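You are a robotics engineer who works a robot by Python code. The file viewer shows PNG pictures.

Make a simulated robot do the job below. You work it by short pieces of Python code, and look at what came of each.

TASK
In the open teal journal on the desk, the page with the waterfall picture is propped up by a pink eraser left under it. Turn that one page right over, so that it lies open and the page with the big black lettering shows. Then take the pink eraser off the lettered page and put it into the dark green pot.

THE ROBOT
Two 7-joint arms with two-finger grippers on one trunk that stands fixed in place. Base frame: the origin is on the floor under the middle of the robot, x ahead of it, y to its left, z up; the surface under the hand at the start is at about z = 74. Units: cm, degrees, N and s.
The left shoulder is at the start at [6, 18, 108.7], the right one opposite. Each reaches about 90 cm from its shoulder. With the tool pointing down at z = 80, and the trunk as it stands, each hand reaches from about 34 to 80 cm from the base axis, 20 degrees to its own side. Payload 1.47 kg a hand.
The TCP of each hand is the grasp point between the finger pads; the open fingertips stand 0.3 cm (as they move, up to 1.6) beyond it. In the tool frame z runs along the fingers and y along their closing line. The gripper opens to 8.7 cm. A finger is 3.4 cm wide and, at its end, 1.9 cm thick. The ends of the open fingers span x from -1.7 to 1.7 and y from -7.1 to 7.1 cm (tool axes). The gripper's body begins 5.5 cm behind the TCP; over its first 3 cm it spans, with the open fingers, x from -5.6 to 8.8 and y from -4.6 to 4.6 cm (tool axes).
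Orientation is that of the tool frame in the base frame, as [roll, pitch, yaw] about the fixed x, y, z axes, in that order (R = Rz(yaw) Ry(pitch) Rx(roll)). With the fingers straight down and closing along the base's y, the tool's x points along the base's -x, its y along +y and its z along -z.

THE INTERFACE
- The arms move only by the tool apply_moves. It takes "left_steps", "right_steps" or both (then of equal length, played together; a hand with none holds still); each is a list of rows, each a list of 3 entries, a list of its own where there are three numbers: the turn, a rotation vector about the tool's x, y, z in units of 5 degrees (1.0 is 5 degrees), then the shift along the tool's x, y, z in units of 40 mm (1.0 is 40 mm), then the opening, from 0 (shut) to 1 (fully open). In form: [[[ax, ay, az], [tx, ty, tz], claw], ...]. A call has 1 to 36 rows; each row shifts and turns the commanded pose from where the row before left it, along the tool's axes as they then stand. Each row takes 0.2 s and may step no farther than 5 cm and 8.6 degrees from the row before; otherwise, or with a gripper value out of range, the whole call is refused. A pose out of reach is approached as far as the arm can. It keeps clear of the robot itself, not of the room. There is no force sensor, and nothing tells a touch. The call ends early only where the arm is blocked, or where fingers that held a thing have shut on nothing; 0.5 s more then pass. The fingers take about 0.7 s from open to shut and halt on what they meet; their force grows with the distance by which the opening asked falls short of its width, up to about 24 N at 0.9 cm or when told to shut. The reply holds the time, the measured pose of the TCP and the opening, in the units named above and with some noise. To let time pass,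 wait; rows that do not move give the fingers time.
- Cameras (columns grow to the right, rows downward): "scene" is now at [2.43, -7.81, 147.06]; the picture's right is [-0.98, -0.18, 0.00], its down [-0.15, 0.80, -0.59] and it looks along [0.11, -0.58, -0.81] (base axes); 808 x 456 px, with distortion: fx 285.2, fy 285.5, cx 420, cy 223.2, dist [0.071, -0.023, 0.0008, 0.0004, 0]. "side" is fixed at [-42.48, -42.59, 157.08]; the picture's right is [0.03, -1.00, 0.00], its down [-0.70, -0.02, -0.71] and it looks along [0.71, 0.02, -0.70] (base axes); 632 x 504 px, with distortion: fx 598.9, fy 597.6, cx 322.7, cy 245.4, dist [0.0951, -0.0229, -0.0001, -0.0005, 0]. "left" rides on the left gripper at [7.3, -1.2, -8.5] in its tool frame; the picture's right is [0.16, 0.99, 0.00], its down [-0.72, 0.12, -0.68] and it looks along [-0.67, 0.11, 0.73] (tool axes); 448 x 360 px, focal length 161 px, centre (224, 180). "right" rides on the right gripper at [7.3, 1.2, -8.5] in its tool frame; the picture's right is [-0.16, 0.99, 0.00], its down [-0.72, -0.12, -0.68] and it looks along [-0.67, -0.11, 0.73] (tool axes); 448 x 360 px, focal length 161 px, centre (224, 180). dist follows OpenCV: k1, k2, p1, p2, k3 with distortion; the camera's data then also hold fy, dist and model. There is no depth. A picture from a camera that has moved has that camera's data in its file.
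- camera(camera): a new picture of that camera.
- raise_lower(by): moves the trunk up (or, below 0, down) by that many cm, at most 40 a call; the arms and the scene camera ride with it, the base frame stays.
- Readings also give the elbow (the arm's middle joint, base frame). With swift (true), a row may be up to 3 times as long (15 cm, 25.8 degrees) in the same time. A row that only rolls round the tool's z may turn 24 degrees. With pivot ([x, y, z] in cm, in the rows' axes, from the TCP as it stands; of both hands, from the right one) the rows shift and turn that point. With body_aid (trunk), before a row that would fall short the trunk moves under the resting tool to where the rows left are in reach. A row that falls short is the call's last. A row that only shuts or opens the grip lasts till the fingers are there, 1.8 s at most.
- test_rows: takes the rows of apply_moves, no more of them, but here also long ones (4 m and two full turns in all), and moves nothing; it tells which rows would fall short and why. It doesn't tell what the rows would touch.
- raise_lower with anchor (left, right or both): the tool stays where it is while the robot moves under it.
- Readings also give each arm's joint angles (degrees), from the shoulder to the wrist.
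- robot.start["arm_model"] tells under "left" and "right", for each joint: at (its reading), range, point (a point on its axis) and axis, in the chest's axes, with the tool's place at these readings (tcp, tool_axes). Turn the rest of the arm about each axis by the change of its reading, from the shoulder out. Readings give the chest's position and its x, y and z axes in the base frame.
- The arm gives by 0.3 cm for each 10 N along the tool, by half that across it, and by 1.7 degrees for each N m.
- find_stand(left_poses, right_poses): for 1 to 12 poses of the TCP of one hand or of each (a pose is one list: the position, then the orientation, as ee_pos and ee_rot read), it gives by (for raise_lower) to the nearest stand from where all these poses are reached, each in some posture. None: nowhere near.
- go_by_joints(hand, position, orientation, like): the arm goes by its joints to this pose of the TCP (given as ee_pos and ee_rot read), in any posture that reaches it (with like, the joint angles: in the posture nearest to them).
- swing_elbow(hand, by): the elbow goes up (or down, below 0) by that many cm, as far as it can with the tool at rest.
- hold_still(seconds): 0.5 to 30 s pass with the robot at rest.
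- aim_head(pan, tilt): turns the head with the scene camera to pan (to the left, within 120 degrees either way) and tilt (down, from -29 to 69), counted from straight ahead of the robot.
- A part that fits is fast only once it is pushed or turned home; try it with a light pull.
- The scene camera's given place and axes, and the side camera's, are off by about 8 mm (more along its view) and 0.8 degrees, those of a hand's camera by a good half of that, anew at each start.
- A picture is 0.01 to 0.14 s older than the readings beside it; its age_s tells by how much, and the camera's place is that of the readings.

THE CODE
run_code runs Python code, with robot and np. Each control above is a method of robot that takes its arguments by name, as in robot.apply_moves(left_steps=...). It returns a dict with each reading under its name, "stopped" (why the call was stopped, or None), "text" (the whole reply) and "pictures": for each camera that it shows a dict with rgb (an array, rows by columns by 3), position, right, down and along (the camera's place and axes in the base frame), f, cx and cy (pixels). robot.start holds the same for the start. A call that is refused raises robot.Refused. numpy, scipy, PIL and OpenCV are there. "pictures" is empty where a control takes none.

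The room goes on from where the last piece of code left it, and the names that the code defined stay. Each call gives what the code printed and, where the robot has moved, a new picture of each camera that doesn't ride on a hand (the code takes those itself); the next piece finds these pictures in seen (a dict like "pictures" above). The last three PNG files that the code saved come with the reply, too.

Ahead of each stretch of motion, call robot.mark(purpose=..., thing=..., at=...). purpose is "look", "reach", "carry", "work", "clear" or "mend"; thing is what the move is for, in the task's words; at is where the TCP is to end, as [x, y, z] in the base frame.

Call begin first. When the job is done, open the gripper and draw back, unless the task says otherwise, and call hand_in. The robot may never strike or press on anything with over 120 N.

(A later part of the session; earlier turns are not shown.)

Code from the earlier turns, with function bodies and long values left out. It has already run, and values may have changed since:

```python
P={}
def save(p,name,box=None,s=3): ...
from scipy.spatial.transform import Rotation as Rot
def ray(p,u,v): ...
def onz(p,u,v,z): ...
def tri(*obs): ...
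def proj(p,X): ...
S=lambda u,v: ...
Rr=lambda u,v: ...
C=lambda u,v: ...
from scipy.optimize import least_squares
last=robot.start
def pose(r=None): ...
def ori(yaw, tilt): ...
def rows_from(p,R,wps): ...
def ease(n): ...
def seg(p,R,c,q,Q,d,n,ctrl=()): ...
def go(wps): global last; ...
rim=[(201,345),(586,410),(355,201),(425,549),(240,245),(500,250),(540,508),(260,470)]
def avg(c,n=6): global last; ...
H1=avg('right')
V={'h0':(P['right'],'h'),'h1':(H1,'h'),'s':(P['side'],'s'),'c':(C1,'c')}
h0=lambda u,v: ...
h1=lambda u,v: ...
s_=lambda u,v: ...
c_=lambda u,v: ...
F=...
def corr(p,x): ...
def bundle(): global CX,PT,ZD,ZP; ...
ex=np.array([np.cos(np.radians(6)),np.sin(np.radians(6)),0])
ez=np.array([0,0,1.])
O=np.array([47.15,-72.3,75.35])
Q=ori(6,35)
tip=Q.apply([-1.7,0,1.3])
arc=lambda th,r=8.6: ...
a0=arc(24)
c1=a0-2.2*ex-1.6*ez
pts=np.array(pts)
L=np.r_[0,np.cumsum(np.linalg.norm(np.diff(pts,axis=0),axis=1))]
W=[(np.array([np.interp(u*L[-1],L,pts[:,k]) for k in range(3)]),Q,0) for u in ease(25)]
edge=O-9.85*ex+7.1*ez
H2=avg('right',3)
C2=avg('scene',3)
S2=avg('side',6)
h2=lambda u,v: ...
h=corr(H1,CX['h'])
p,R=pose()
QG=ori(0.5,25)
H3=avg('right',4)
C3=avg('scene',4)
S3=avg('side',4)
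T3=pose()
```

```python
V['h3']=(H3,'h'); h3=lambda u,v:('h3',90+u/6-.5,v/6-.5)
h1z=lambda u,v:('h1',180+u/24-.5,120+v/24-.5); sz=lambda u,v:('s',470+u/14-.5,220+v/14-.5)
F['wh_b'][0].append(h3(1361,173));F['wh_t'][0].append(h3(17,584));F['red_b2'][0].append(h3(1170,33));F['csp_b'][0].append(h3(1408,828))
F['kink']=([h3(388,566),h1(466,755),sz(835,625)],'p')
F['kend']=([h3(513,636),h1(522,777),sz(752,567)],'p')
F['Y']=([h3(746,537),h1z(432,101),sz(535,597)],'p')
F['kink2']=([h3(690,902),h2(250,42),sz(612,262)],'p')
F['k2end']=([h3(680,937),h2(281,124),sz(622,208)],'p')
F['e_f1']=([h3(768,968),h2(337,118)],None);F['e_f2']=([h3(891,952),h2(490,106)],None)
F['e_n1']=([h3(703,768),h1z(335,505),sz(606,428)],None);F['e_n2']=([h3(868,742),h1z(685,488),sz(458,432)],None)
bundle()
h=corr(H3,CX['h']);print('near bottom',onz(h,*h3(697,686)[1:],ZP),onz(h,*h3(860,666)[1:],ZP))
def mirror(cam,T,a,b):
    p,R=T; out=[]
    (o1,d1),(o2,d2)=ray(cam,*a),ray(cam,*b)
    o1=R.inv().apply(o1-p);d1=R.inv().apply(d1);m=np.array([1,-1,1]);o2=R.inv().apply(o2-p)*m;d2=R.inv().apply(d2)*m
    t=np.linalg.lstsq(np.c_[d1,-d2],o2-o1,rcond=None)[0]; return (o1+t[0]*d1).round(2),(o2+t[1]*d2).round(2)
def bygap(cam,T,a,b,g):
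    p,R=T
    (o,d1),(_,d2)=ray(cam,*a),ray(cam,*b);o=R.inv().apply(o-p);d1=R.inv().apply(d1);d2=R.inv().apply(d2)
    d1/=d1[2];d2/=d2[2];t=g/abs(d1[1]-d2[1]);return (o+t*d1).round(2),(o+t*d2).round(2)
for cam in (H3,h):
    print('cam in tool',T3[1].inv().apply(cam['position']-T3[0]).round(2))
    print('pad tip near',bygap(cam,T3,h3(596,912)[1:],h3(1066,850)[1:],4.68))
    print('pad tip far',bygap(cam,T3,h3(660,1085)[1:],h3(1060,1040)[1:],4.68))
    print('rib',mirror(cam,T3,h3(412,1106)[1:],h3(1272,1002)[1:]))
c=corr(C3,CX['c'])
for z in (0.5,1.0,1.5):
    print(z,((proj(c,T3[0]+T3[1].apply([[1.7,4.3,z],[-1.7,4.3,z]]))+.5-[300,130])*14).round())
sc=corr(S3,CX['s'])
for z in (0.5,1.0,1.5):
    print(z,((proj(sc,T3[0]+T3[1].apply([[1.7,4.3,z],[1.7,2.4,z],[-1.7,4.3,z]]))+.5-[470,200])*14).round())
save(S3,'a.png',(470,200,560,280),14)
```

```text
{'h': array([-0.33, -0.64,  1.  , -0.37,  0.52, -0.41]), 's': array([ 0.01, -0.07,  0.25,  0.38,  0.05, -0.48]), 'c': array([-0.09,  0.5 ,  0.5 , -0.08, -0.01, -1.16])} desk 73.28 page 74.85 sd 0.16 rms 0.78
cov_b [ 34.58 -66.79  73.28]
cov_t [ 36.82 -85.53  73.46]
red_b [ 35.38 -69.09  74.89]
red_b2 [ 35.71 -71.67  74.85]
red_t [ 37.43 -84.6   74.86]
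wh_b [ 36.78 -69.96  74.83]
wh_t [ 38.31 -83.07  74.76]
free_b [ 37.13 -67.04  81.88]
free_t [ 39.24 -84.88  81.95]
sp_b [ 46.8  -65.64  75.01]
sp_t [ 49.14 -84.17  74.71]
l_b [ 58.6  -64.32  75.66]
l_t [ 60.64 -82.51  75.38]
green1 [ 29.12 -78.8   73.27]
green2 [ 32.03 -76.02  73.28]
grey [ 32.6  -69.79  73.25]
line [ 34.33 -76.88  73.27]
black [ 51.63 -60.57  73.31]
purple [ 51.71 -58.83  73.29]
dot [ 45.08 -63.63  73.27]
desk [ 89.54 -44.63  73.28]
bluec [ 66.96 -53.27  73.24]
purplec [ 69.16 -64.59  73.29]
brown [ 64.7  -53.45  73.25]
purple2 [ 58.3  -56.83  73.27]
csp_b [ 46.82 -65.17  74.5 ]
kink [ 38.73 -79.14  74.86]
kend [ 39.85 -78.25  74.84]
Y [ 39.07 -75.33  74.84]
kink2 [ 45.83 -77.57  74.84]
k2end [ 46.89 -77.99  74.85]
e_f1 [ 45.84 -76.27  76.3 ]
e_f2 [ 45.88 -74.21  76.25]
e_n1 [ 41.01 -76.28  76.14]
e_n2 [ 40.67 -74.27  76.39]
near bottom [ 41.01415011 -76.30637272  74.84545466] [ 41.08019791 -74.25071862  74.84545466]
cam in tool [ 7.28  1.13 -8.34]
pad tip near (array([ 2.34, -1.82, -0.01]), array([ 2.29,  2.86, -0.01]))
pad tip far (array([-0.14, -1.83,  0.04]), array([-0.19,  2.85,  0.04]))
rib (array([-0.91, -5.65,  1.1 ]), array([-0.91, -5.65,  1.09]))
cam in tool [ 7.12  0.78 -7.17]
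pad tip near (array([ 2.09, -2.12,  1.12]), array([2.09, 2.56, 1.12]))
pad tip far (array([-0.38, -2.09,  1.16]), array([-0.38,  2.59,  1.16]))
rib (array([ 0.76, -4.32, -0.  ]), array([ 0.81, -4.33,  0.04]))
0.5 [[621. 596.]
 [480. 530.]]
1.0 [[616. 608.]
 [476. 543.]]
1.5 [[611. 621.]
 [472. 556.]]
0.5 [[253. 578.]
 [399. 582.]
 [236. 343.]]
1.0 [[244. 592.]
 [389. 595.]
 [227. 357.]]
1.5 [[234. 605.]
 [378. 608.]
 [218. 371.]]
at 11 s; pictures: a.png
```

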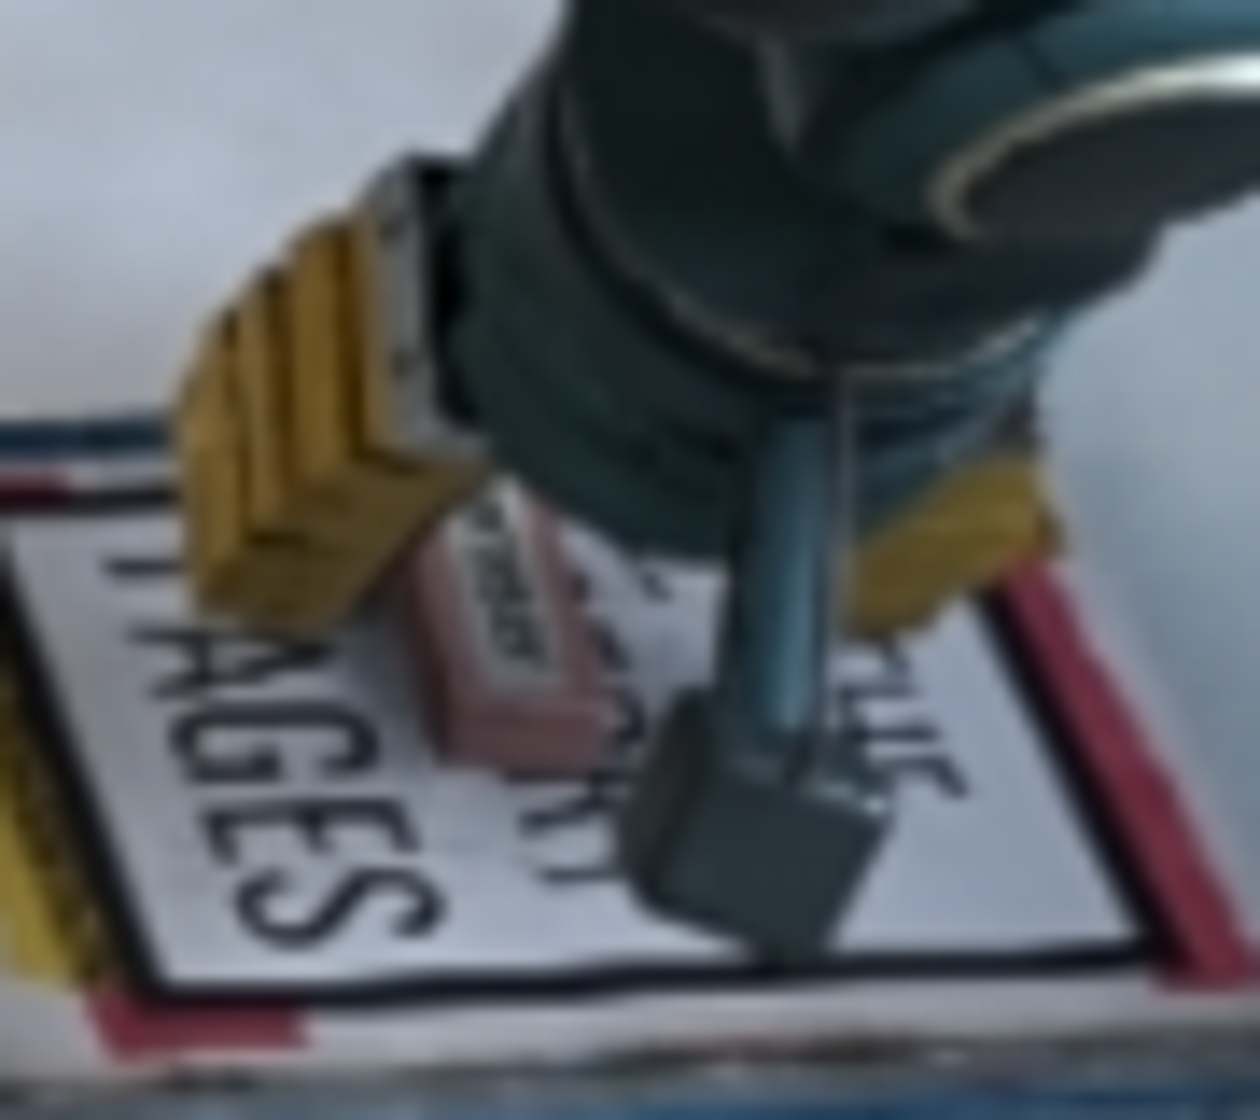

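```python
TT={'h0':pose(robot.start),'h1':(np.array([30.8,-72.46,84.7]),Rot.from_euler('xyz',[179.8,34.6,-174.1],degrees=True)),
'h2':(np.array([50.77,-72.02,81.65]),Rot.from_euler('xyz',[-179.8,35.3,-173.6],degrees=True)),'h3':T3}
for k,(p,R) in TT.items():
    c=V[k][0];print(k,R.inv().apply(c['position']-p).round(2),R.inv().apply(c['along']).round(3),R.inv().apply(c['right']).round(3))
def bundle2(fs=0.02,ks=0.02,vs=0.15,vr=0.2,hs=0.3,show=False):
    names=list(F); X0=[PT[n] for n in names]; hv=[k for k in V if V[k][1]=='h']; n0=22+6*len(hv)
    def cams_(x):
        cx={'h':x[:6],'s':x[6:12],'c':x[12:18]}; cams={k:corr(p,cx[t]) for k,(p,t) in V.items()}
        for j,k in enumerate(hv):
            cams[k]=corr(cams[k],x[22+6*j:28+6*j]); cams[k]['f']=cams[k]['f']*(1+x[20]); cams[k]['dist']=[x[21],0,0,0,0]
        return cams
    def res(x):
        r=list(x[:6]/[hs,hs,hs,.3,.3,.3])+list(x[6:12]/[.5,.5,.9,.5,.5,.5])+list(x[12:18]/[.5,.5,.9,.5,.5,.5])+[x[20]/fs,x[21]/ks]+list(x[22:n0]/np.tile([vs]*3+[vr]*3,len(hv)))
        cams=cams_(x)
        for i,n in enumerate(names):
            X=x[n0+3*i:n0+3+3*i]
            for k,u,v in F[n][0]: r+=list((proj(cams[k],X)[0]-[u,v])/0.4)
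            if F[n][1]=='d': r.append((X[2]-x[18])/.05)
            if F[n][1]=='p': r.append((X[2]-x[19])/.05)
        return np.array(r)
    f=least_squares(res,np.r_[np.zeros(18),74,75.4,np.zeros(n0-20),np.ravel(X0)]);x=f.x
    cov=np.linalg.inv(f.jac.T@f.jac);cams=cams_(x)
    print('h',x[:6].round(2),'s',x[6:12].round(2),'c',x[12:18].round(2),'desk,page',x[18:20].round(2),'sd',np.sqrt(cov[19,19]).round(2),'f,k',x[20:22].round(4),'cost',round(f.cost,1))
    print(x[22:n0].reshape(-1,6).round(2)); print('h3 height',cams['h3']['position'][2]-x[19],'in tool',T3[1].inv().apply(cams['h3']['position']-T3[0]).round(2))
    pt={n:x[n0+3*i:n0+3+3*i] for i,n in enumerate(names)}
    if show:
        for n in names: print(n,pt[n].round(2),[(k,(proj(cams[k],pt[n])[0]-[u,v]).round(1).tolist()) for k,u,v in F[n][0]])
    return cams,pt,x
_=bundle2(1e-4,1e-4); cams,pt,xx=bundle2(show=True)
```

```text
h0 [ 7.25  1.16 -8.56] [-0.671 -0.107  0.734] [-0.158  0.987 -0.001]
h1 [ 7.5   1.14 -8.44] [-0.673 -0.107  0.732] [-0.158  0.987 -0.001]
h2 [ 7.23  1.25 -8.54] [-0.67  -0.111  0.734] [-0.16   0.987  0.004]
h3 [ 7.28  1.13 -8.34] [-0.671 -0.108  0.734] [-0.159  0.987 -0.001]
h [-0.25 -0.13  0.18 -0.23  0.23  0.13] s [-0.17 -0.17 -0.4   0.51  0.12  0.03] c [ 0.    0.44 -0.43 -0.1   0.23 -0.68] desk,page [74.08 75.57] sd 0.24 f,k [0. 0.] cost 96.6
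[[-0.13 -0.02 -0.04  0.12  0.1   0.03]
 [ 0.14  0.08  0.06 -0.1   0.07  0.02]
 [-0.07 -0.01  0.03 -0.24 -0.04  0.14]
 [-0.01 -0.08  0.    0.11 -0.03 -0.14]]
h3 height 9.183909590675924 in tool [ 7.36  0.88 -8.06]
h [-0.25 -0.17  0.07 -0.18  0.19  0.13] s [-0.16 -0.12 -0.12  0.5   0.16  0.03] c [-0.01  0.44 -0.16 -0.09  0.24 -0.66] desk,page [74.05 75.55] sd 0.25 f,k [0.0036 0.0033] cost 95.6
[[-0.12 -0.01 -0.09  0.16  0.02  0.06]
 [ 0.15  0.08  0.08 -0.1   0.07  0.01]
 [-0.08 -0.03  0.01 -0.24  0.01  0.13]
 [-0.01 -0.09  0.02  0.11 -0.01 -0.14]]
h3 height 9.194545210338276 in tool [ 7.45  0.89 -8.09]
cov_b [ 33.92 -66.62  74.07] [('h0', [-0.2, 0.1]), ('h1', [-0.1, 0.2]), ('s', [-0.4, 0.5]), ('c', [0.2, 0.3])]
cov_t [ 36.   -85.29  74.13] [('h0', [0.7, 0.3]), ('h1', [-0.5, -0.3]), ('s', [-0.4, 0.1])]
red_b [ 34.71 -68.94  75.62] [('h0', [0.2, 0.2]), ('h1', [-0.2, -0.3]), ('s', [-0.2, 0.1]), ('c', [0.1, 0.1])]
red_b2 [ 35.04 -71.55  75.55] [('h0', [-0.1, -0.8]), ('h1', [-0.0, -0.3]), ('s', [0.0, 0.4]), ('h3', [0.0, 0.3])]
red_t [ 36.6  -84.37  75.56] [('h0', [0.1, 0.1]), ('h1', [0.1, 0.1]), ('s', [0.2, 0.2]), ('c', [0.4, 0.3])]
wh_b [ 36.1  -69.86  75.54] [('h0', [0.9, -0.4]), ('h1', [0.0, 0.5]), ('s', [0.6, -0.4]), ('c', [-0.3, -0.2]), ('h3', [-0.1, -0.2])]
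wh_t [ 37.47 -82.85  75.48] [('h1', [-0.2, 1.0]), ('s', [-0.5, -0.5]), ('c', [0.3, 0.3]), ('h3', [-0.1, -0.3])]
free_b [ 36.52 -66.96  82.48] [('h0', [-0.9, 0.4]), ('s', [-0.6, 0.4]), ('c', [-0.7, 0.8])]
free_t [ 38.44 -84.75  82.56] [('h0', [0.3, 0.0]), ('h1', [0.4, -0.0]), ('s', [0.3, 0.2]), ('c', [1.1, -1.1])]
sp_b [ 46.12 -65.62  75.77] [('h0', [-0.0, -0.6]), ('s', [0.5, -0.3]), ('c', [-0.8, 0.6])]
sp_t [ 48.32 -84.06  75.36] [('h0', [-0.6, 0.2]), ('h1', [0.0, -0.1]), ('s', [-0.1, 0.1]), ('c', [-0.6, 0.4])]
l_b [ 57.94 -64.41  76.39] [('h0', [-0.0, 0.1]), ('s', [-0.0, -0.0]), ('c', [0.2, 0.1])]
l_t [ 59.74 -82.5   76.12] [('h0', [-0.1, 0.1]), ('s', [-0.0, 0.0]), ('c', [0.0, 0.1])]
green1 [ 28.38 -78.52  74.02] [('h0', [-0.3, 0.1]), ('h1', [0.5, -0.4]), ('s', [0.8, -0.5]), ('c', [-0.5, -0.7])]
green2 [ 31.28 -75.8   74.04] [('h0', [0.1, -0.3]), ('h1', [-0.4, 0.1]), ('s', [-0.6, -0.3]), ('c', [-0.2, -0.0])]
grey [ 31.91 -69.6   74.03] [('h0', [-0.1, -0.1]), ('h1', [0.0, 0.2]), ('s', [-0.0, 0.2])]
line [ 33.56 -76.66  74.03] [('h0', [-0.1, -0.1]), ('h1', [-0.0, 0.3]), ('s', [-0.2, 0.3])]
black [ 51.   -60.61  74.07] [('h0', [-0.1, 0.0]), ('s', [-0.5, 0.7]), ('c', [0.4, -0.0]), ('h2', [-0.1, 0.2])]
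purple [ 51.11 -58.87  74.05] [('h0', [-0.2, 0.0]), ('h1', [0.4, 0.2]), ('s', [0.0, 0.2]), ('c', [0.0, 0.2]), ('h2', [-0.1, 0.0])]
dot [ 44.42 -63.55  74.06] [('h0', [0.2, 0.1]), ('h1', [0.1, -0.0]), ('s', [0.2, 0.0]), ('c', [0.2, 0.0])]
desk [ 89.08 -45.06  74.05] [('h0', [-0.1, -0.6]), ('s', [0.0, -0.2]), ('c', [-0.2, -0.0])]
bluec [ 66.39 -53.45  74.03] [('h0', [-0.3, 0.5]), ('c', [0.2, 0.1]), ('h2', [0.2, 0.1])]
purplec [ 68.44 -64.75  74.06] [('h0', [0.2, -0.1]), ('s', [0.2, 0.3]), ('c', [-0.3, 0.0])]
brown [ 64.15 -53.6   74.04] [('h0', [0.1, 0.1]), ('h2', [0.0, 0.2]), ('c', [0.3, 0.1])]
purple2 [ 57.71 -56.92  74.04] [('h0', [0.2, 0.1]), ('h2', [0.0, 0.0]), ('s', [-0.1, -0.1]), ('c', [0.3, -0.2])]
csp_b [ 46.16 -65.15  75.14] [('h0', [-0.0, 0.4]), ('h2', [-0.1, -0.2]), ('s', [-0.4, -1.6]), ('c', [-0.1, -1.0]), ('h3', [0.0, -0.5])]
kink [ 37.93 -78.98  75.57] [('h3', [0.1, 0.1]), ('h1', [-0.2, -0.3]), ('s', [-0.2, -0.2])]
kend [ 39.05 -78.11  75.55] [('h3', [-0.2, -0.0]), ('h1', [0.2, -0.1]), ('s', [-0.3, -0.3])]
Y [ 38.32 -75.22  75.55] [('h3', [0.1, 0.0]), ('h1', [0.1, -0.1]), ('s', [0.4, -0.0])]
kink2 [ 44.97 -77.48  75.54] [('h3', [0.0, 0.2]), ('h2', [0.0, -0.0]), ('s', [0.0, 0.1])]
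k2end [ 46.   -77.9   75.55] [('h3', [0.2, 0.0]), ('h2', [0.0, 0.0]), ('s', [0.5, 0.4])]
e_f1 [ 44.98 -76.21  76.98] [('h3', [-0.0, 0.0]), ('h2', [0.0, -0.0])]
e_f2 [ 45.03 -74.19  76.95] [('h3', [-0.1, 0.0]), ('h2', [0.0, -0.0])]
e_n1 [ 40.22 -76.18  76.84] [('h3', [-0.1, 0.1]), ('h1', [0.2, -0.1]), ('s', [0.0, 0.3])]
e_n2 [ 39.95 -74.18  77.06] [('h3', [0.1, 0.1]), ('h1', [-0.0, -0.3]), ('s', [0.3, -0.1])]
at 11 s; pictures: none, as the robot has not moved
```

```python
robot.mark(purpose="reach",thing="pink eraser",at=[41.9,-75.2,77.85])
p,R=pose()
go(seg(p,R,0.52,[41.9,-75.2,77.85],QG,0.42,5))
H4=avg('right',3); S4=avg('side',3); T4=pose(); print(T4[0])
save(H4,'a.png',(90,40,350,240),5); save(S4,'b.png',(470,210,560,290),12)
```

```text
clock: 12.6
left_ee_pos: [46.64, -2.49, 106.75]
left_ee_rot: [180.0, 0.0, 179.9]
left_finger_gap: 8.67
left_joint angles: [-31.8, 29.0, 0.2, 105.3, -20.1, 58.3, 44.5]
left_elbow: [24.03, 17.85, 140.52]
right_ee_pos: [41.99, -75.15, 77.78]
right_ee_rot: [179.9, 25.0, -179.8]
right_finger_gap: 3.8
right_joint angles: [65.4, 56.6, 2.1, 56.9, 20.0, 40.1, -81.7]
right_elbow: [19.59, -51.38, 114.53]
right joints allow a turn about the tool's z of: [270.0, -120.0]
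trunk travel left (down, up): [-8.6, 14.4]
chest position: [3.07, -0.01, 108.64]
chest axes: [[1.0, 0.0, -0.0001], [0.0, 1.0, -0.0001], [0.0001, 0.0001, 1.0]]
head pan, tilt: [-79.6, 53.9]
[ 41.99 -75.15  77.78]
at 13 s; pictures: scene, side, a.png, b.png
```

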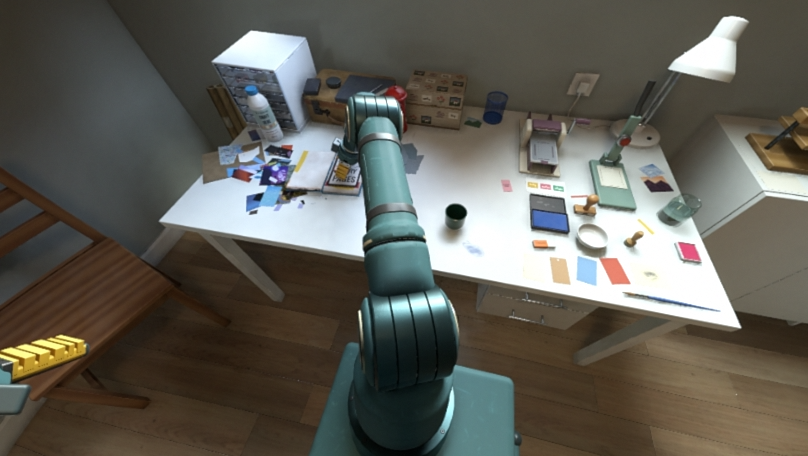

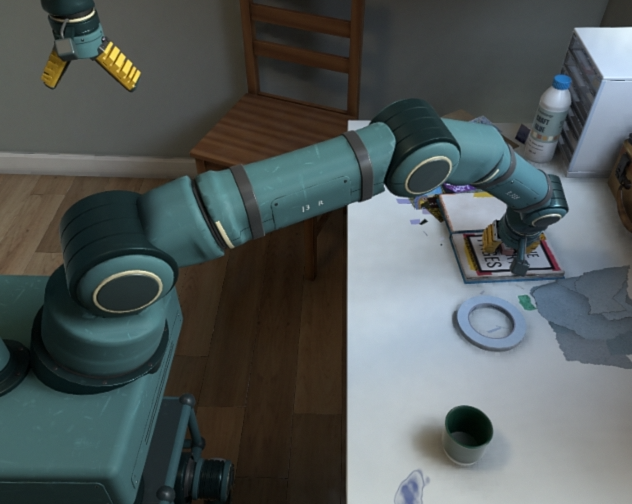

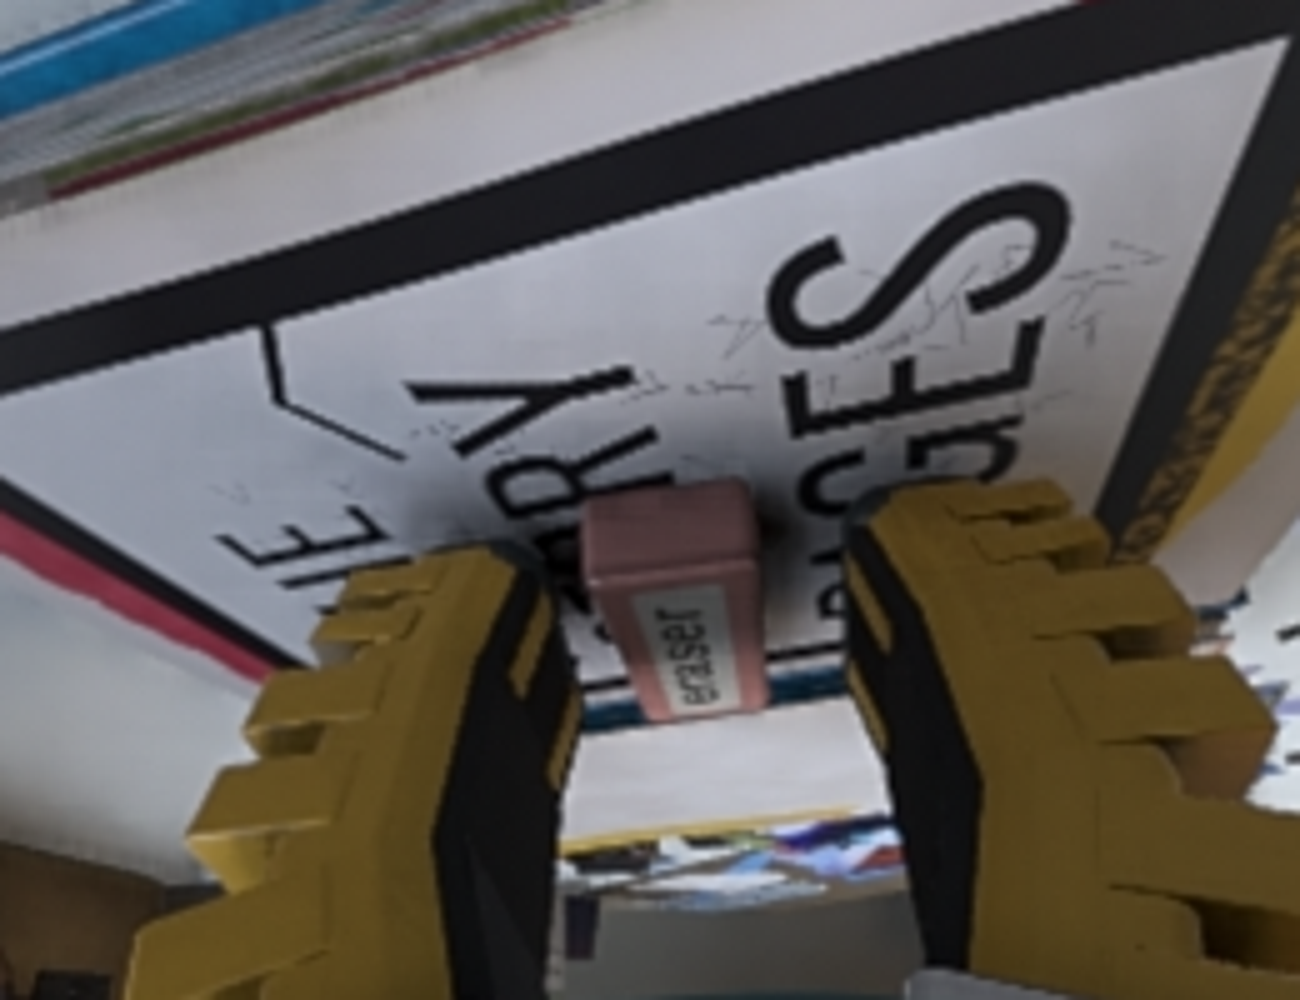

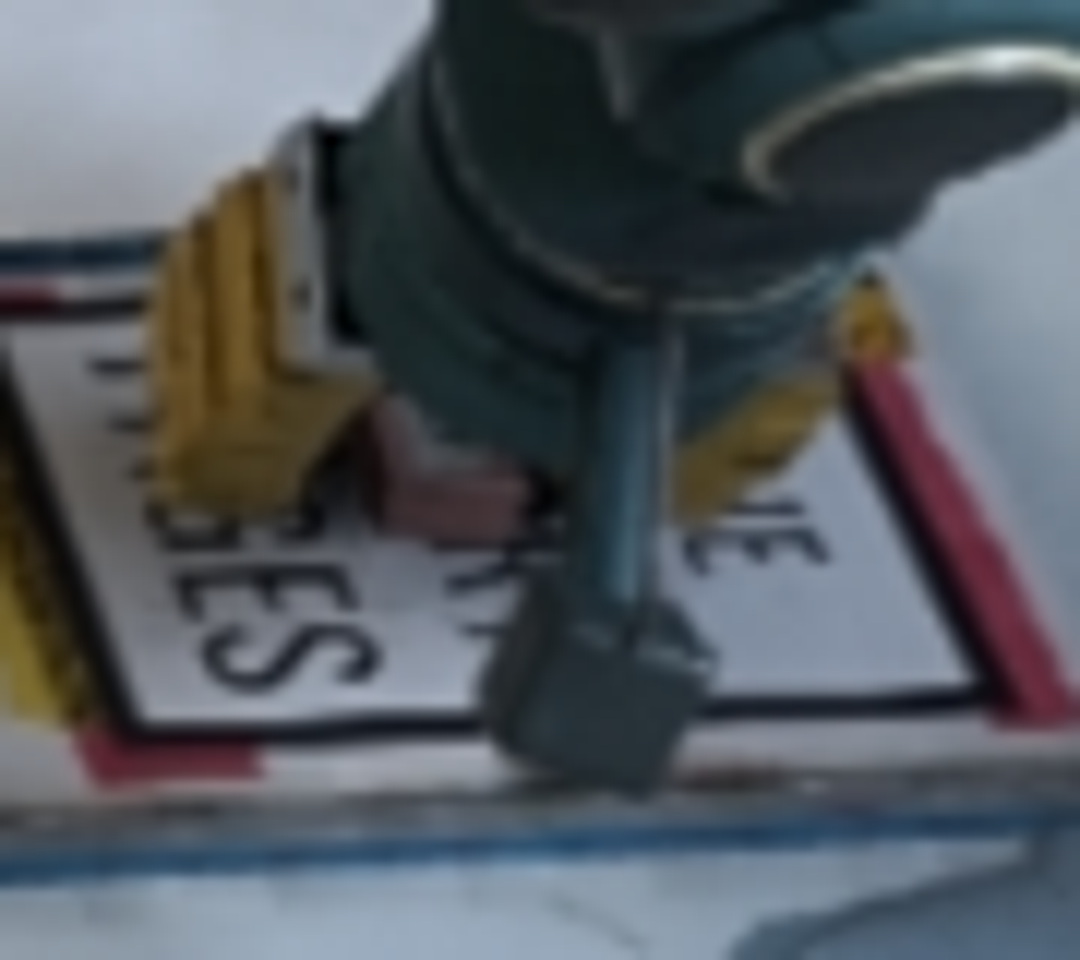

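```python
last=robot.apply_moves(right_steps=[[[0,0,0],[0,0,0],0.12]]); print(last['stopped'],last['right_finger_gap'],pose()[0])
H5=avg('right',3); T5=pose()
save(H5,'a.png',(90,40,350,240),5)
sc=cams['s']; cc=cams['c']
save(C3,'b.png',(436,196,476,236),24)
print(tri((sc,420+394/8-.5,380+375/8-.5),(cc,200+1024/4-.5,110+408/4-.5)))
for z in (80,80.5):
    pts=np.array([onz(sc,420+u/8-.5,380+v/8-.5,z) for u,v in rim])
    f=least_squares(lambda c:np.hypot(*(pts[:,:2]-c[:2]).T)-c[2],[1,-62,3]);print(z,f.x.round(2))
pts=np.array([onz(sc,420+u/8-.5,380+v/8-.5,74.05) for u,v in [(190,565),(230,630),(290,670),(360,686),(430,672)]])
f=least_squares(lambda c:np.hypot(*(pts[:,:2]-c[:2]).T)-c[2],[1,-62,3]);print('base',f.x.round(2))
```

```text
None 1.8 [ 41.98 -75.26  77.92]
(array([  1.24, -61.58,  80.09]), [0.11, 0.11])
80 [  1.51 -61.68   3.28]
80.5 [  1.22 -61.56   3.26]
base [  1.44 -61.58   2.77]
at 13 s; pictures: scene, side, a.png, b.png
```

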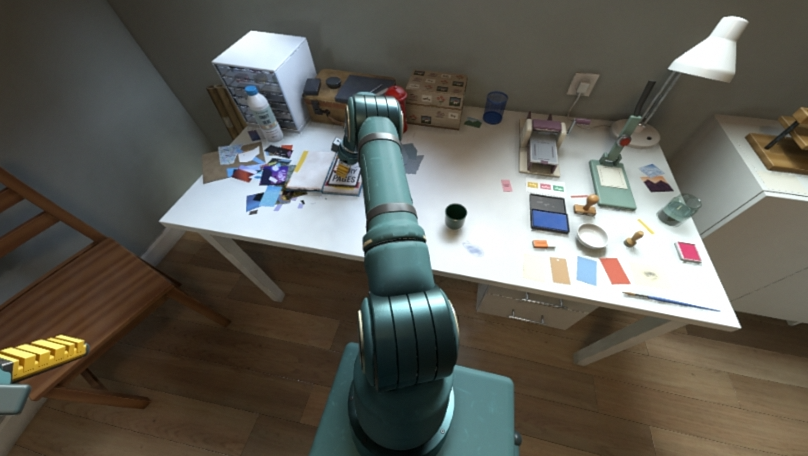

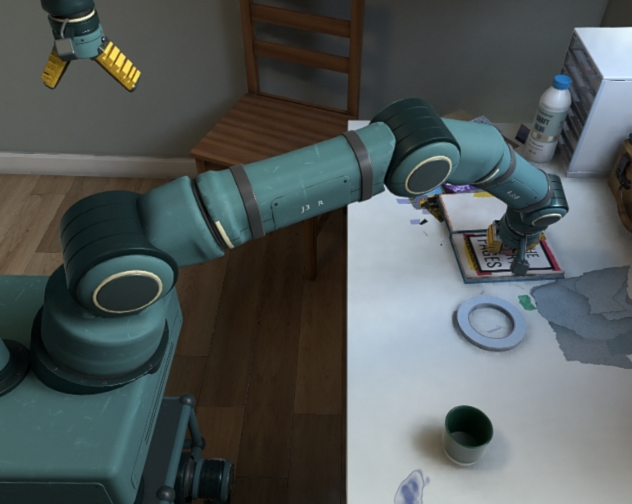

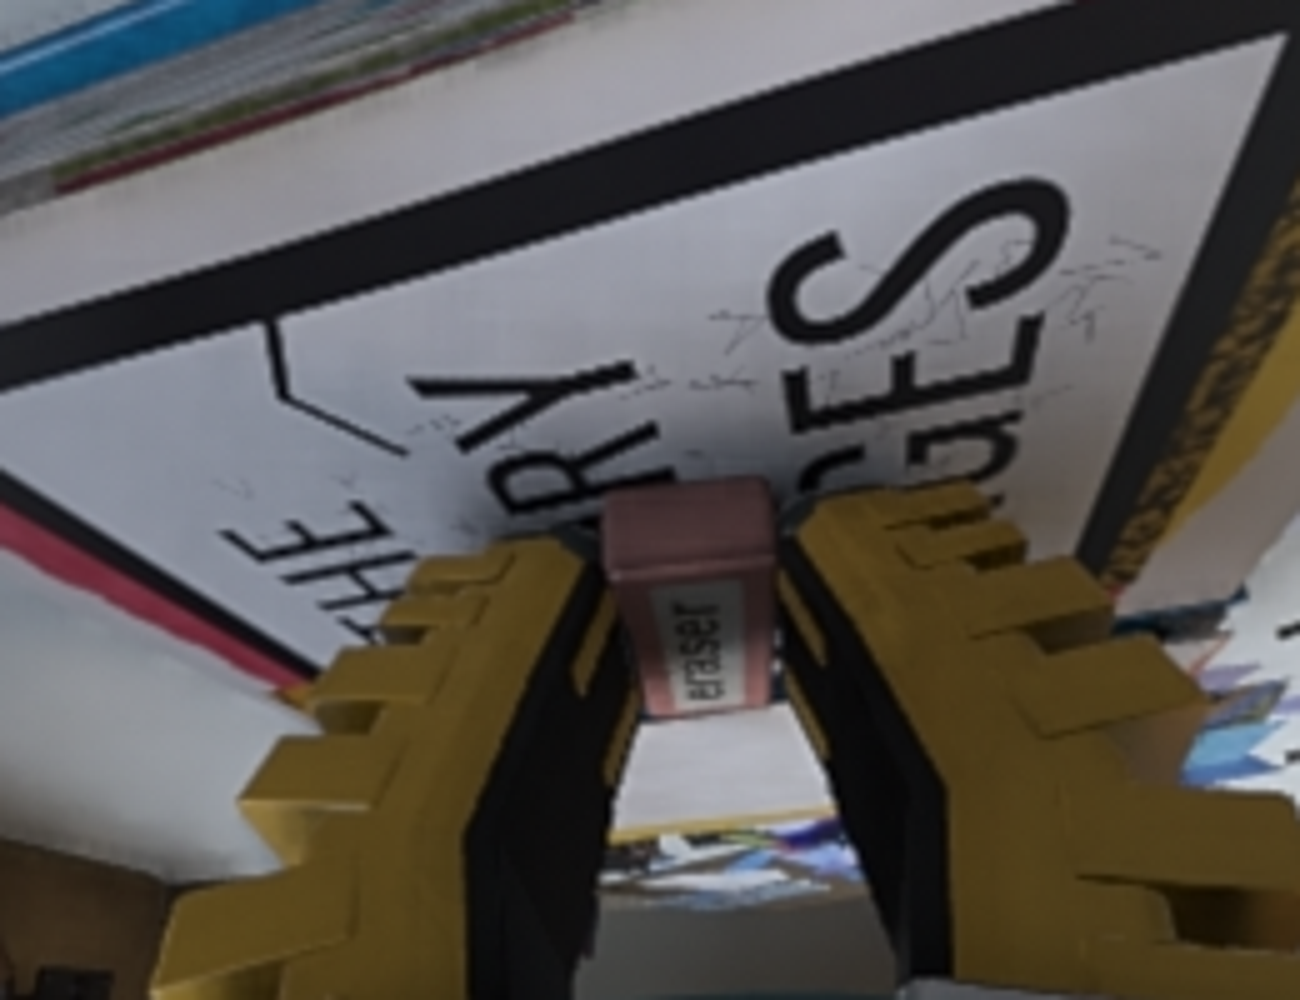

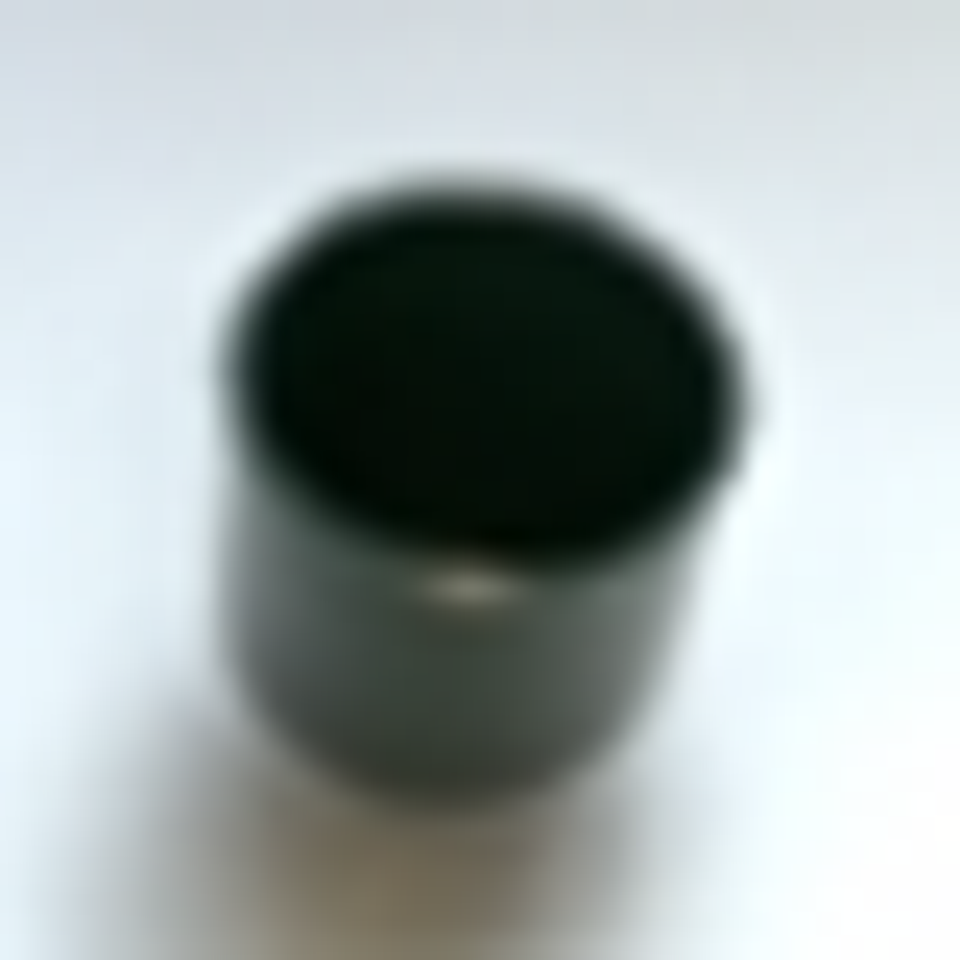

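```python
QP=ori(-15,-25); ec=np.array([0.14,0,1.76]); pot=np.array([1.35,-61.6,80.15])
tgt=pot-QP.apply(ec); tgt[2]=85.6
p,R=pose()
W=seg(p,R,0.12,tgt,QP,0.12,22,ctrl=[p+[-0.5,0,14],tgt+[1,0,8]])
t=robot.test_rows(right_steps=rows_from(p,R,W))['text'];print(t,tgt)
if 'every row is in reach' in t:
    robot.mark(purpose="carry",thing="pink eraser",at=[round(tgt[0],1),round(tgt[1],1),82.7])
    go(W)
    H6=avg('right',4); S6=avg('side',3); T6=pose()
    save(H6,'a.png',(90,40,350,240),5); save(S6,'b.png',(400,360,540,490),8)
```

```text
every row is in reach [  2.19102315 -61.82535147  85.6       ]
clock: 18.0
left_ee_pos: [46.62, -2.49, 106.75]
left_ee_rot: [180.0, 0.0, 179.9]
left_finger_gap: 8.67
left_joint angles: [-31.8, 29.0, 0.2, 105.3, -20.1, 58.3, 44.4]
left_elbow: [24.03, 17.85, 140.52]
right_ee_pos: [2.26, -62.07, 85.59]
right_ee_rot: [-179.7, -25.5, 164.9]
right_finger_gap: 1.77
right_joint angles: [55.6, 29.7, -36.9, 109.4, -13.8, 35.2, -57.0]
right_elbow: [15.87, -45.35, 130.66]
right joints allow a turn about the tool's z of: [290.0, -140.0]
trunk travel left (down, up): [-8.6, 14.4]
chest position: [3.06, -0.02, 108.63]
chest axes: [[1.0, 0.0, 0.0], [0.0, 1.0, 0.0], [0.0, 0.0, 1.0]]
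head pan, tilt: [-79.6, 53.9]
at 18 s; pictures: scene, side, a.png, b.png
```

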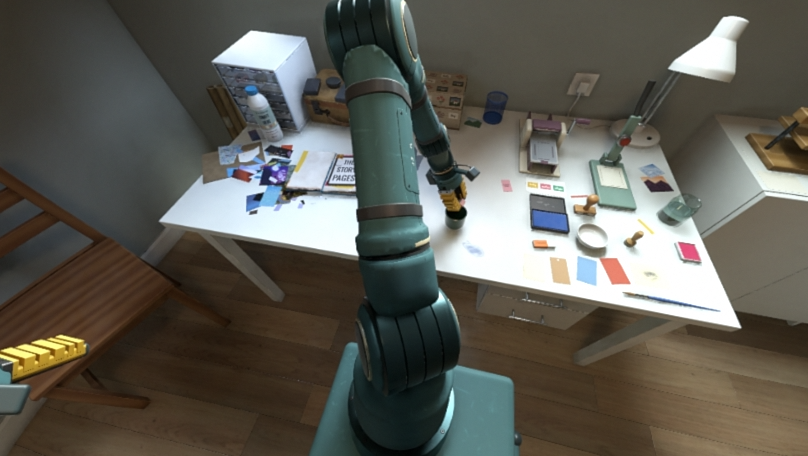

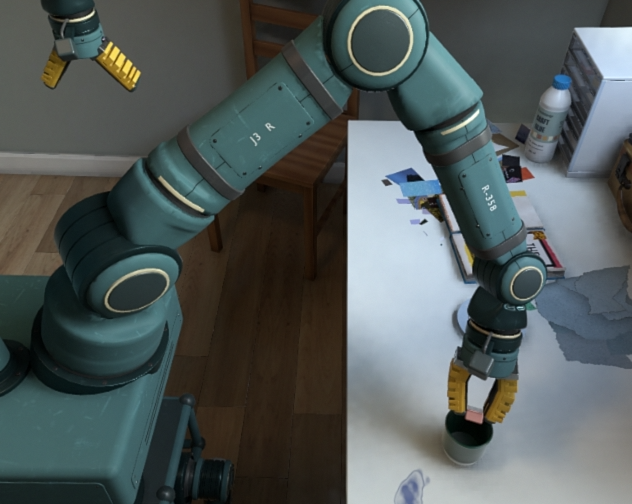

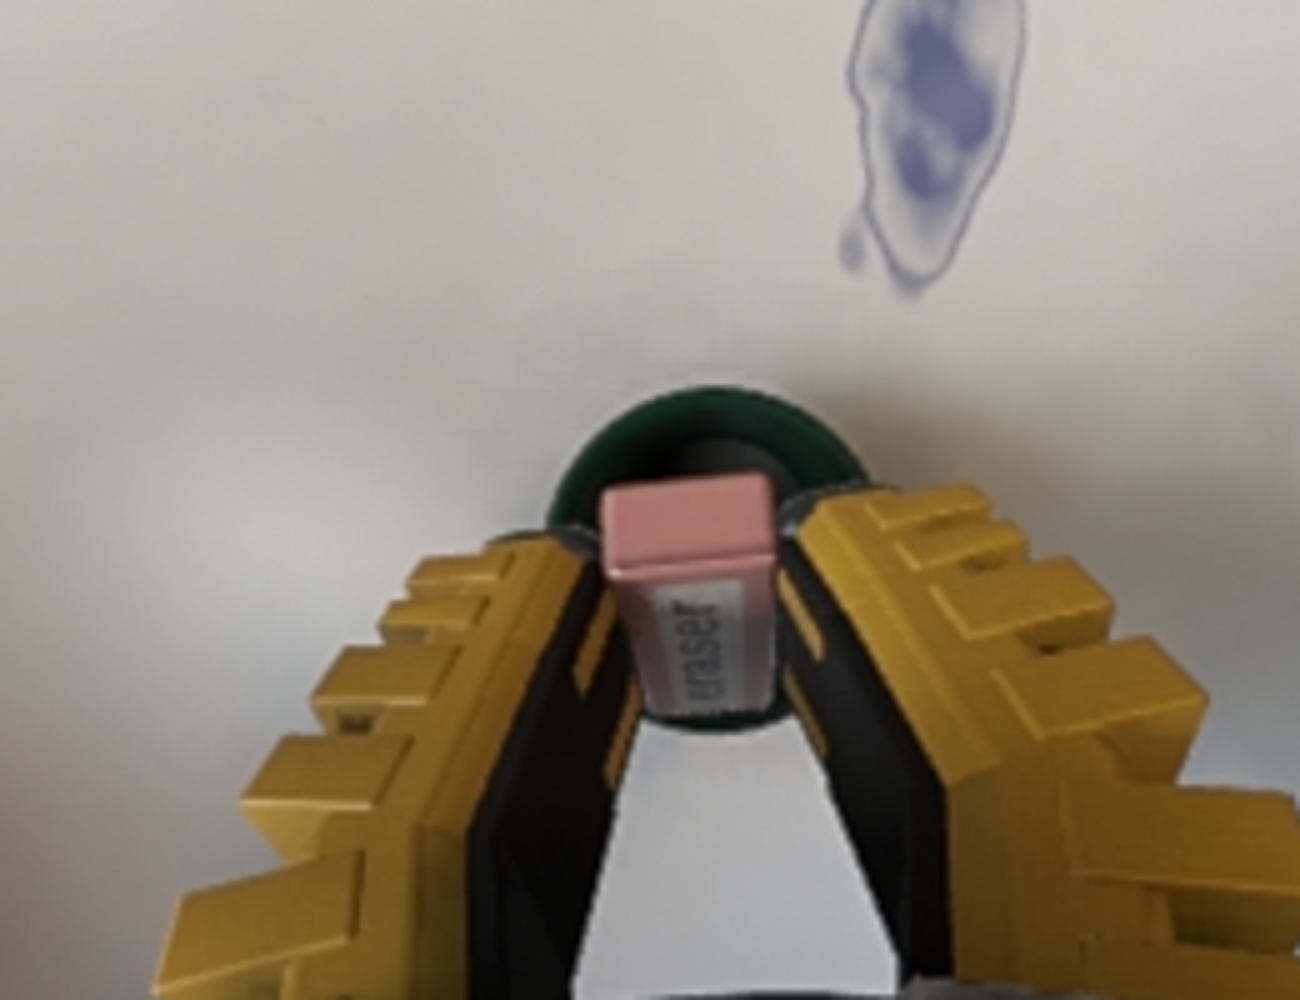

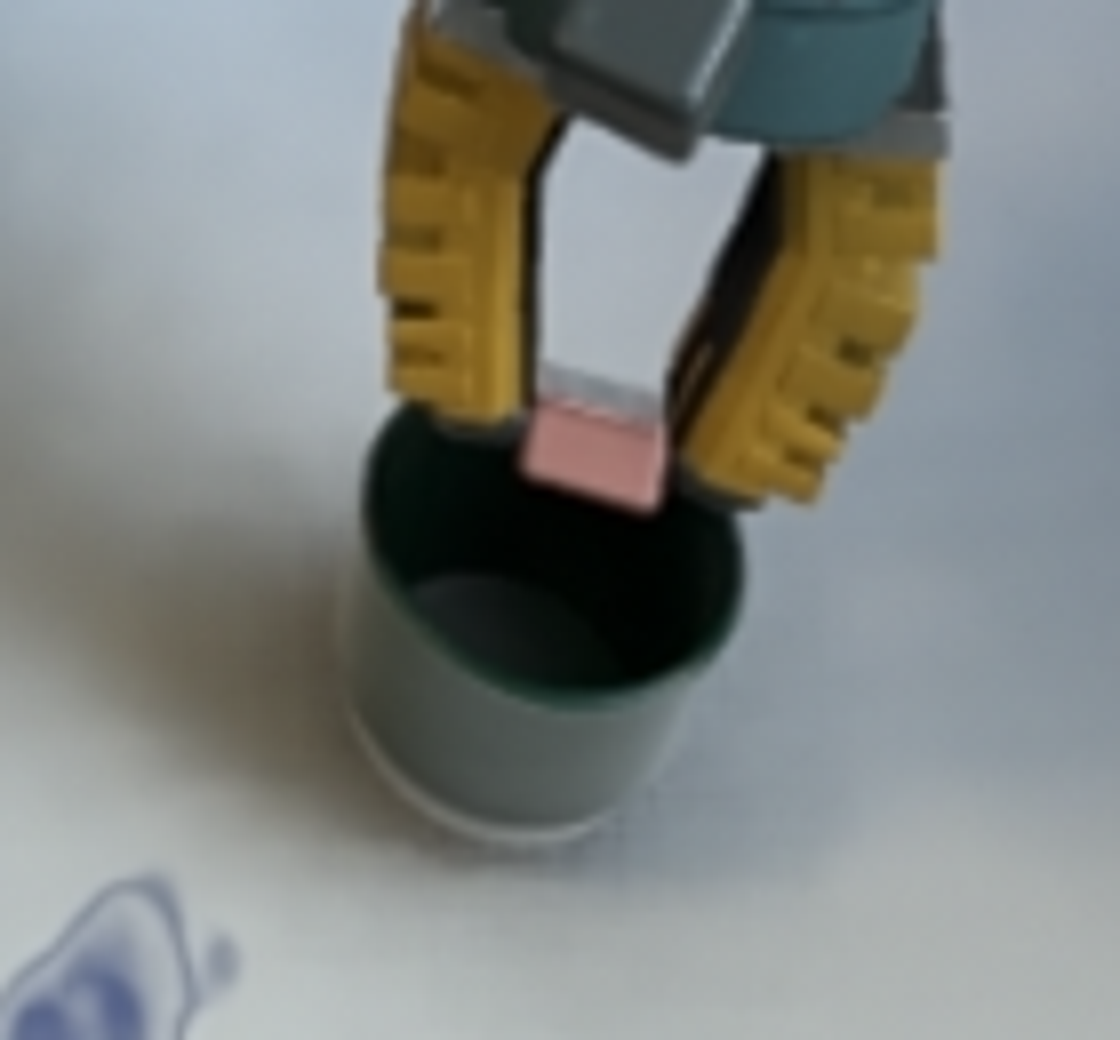

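```python
h=corr(H6,xx[:6]); h5=lambda u,v:(90+u/5-.5,40+v/5-.5)
rim2=[(547,520),(580,450),(640,402),(712,385),(790,403),(845,447),(868,482),(665,728),(720,735),(775,723)]
for z in (79.8,80.15,80.5):
    pts=np.array([onz(h,*h5(u,v),z) for u,v in rim2])
    f=least_squares(lambda c:np.hypot(*(pts[:,:2]-c[:2]).T)-c[2],[1,-62,3]);print(z,f.x.round(2),np.abs(f.fun).max().round(2))
s8=lambda u,v:(sc,400+u/8-.5,360+v/8-.5)
print('near bottom',tri((h,*h5(601,489)),s8(659,516)),tri((h,*h5(770,473)),s8(519,474)))
print('near top',tri((h,*h5(606,573)),s8(667,428)),tri((h,*h5(775,556)),s8(536,392)))
print('far top',tri((h,*h5(646,716)),s8(662,392)),tri((h,*h5(774,707)),s8(538,362)))
print(T6[0],T6[0]+T6[1].apply(ec))
```

```text
79.8 [  1.64 -61.57   3.55] 0.04
80.15 [  1.59 -61.55   3.48] 0.04
80.5 [  1.54 -61.52   3.4 ] 0.04
near bottom (array([ -0.7 , -62.29,  84.43]), [0.06, 0.06]) (array([-1.000e-02, -6.004e+01,  8.449e+01]), [0.14, 0.14])
near top (array([  0.36, -62.49,  85.35]), [0.01, 0.01]) (array([  0.99, -60.36,  85.36]), [0.11, 0.11])
far top (array([  3.68, -63.79,  80.96]), [0.03, 0.03]) (array([  4.38, -61.53,  80.85]), [0.21, 0.21])
[  2.26 -62.07  85.59] [  1.40407225 -61.84859782  84.06174323]
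at 18 s; pictures: none, as the robot has not moved
```

```python
p,R=pose(); q=p+[-0.15,0.15,-2.15]
robot.mark(purpose="carry",thing="pink eraser",at=q.round(1).tolist())
last=robot.apply_moves(right_steps=rows_from(p,R,seg(p,R,0.12,q,R,0.12,5))); print(last['stopped'],pose()[0],last['right_finger_gap'])
if last['stopped'] is None:
    robot.mark(purpose="clear",thing="pink eraser",at=q.round(1).tolist())
    last=robot.apply_moves(right_steps=[[[0,0,0],[0,0,0],0.42]]); print(last['stopped'],pose()[0],last['right_finger_gap'])
H7=avg('right',3); S7=avg('side',3)
save(H7,'a.png',(90,40,350,240),5); save(S7,'b.png',(400,360,540,490),8)
```

```text
None [  2.16 -61.6   83.61] 1.77
None [  2.16 -61.61  83.6 ] 3.8
at 20 s; pictures: scene, side, a.png, b.png
```

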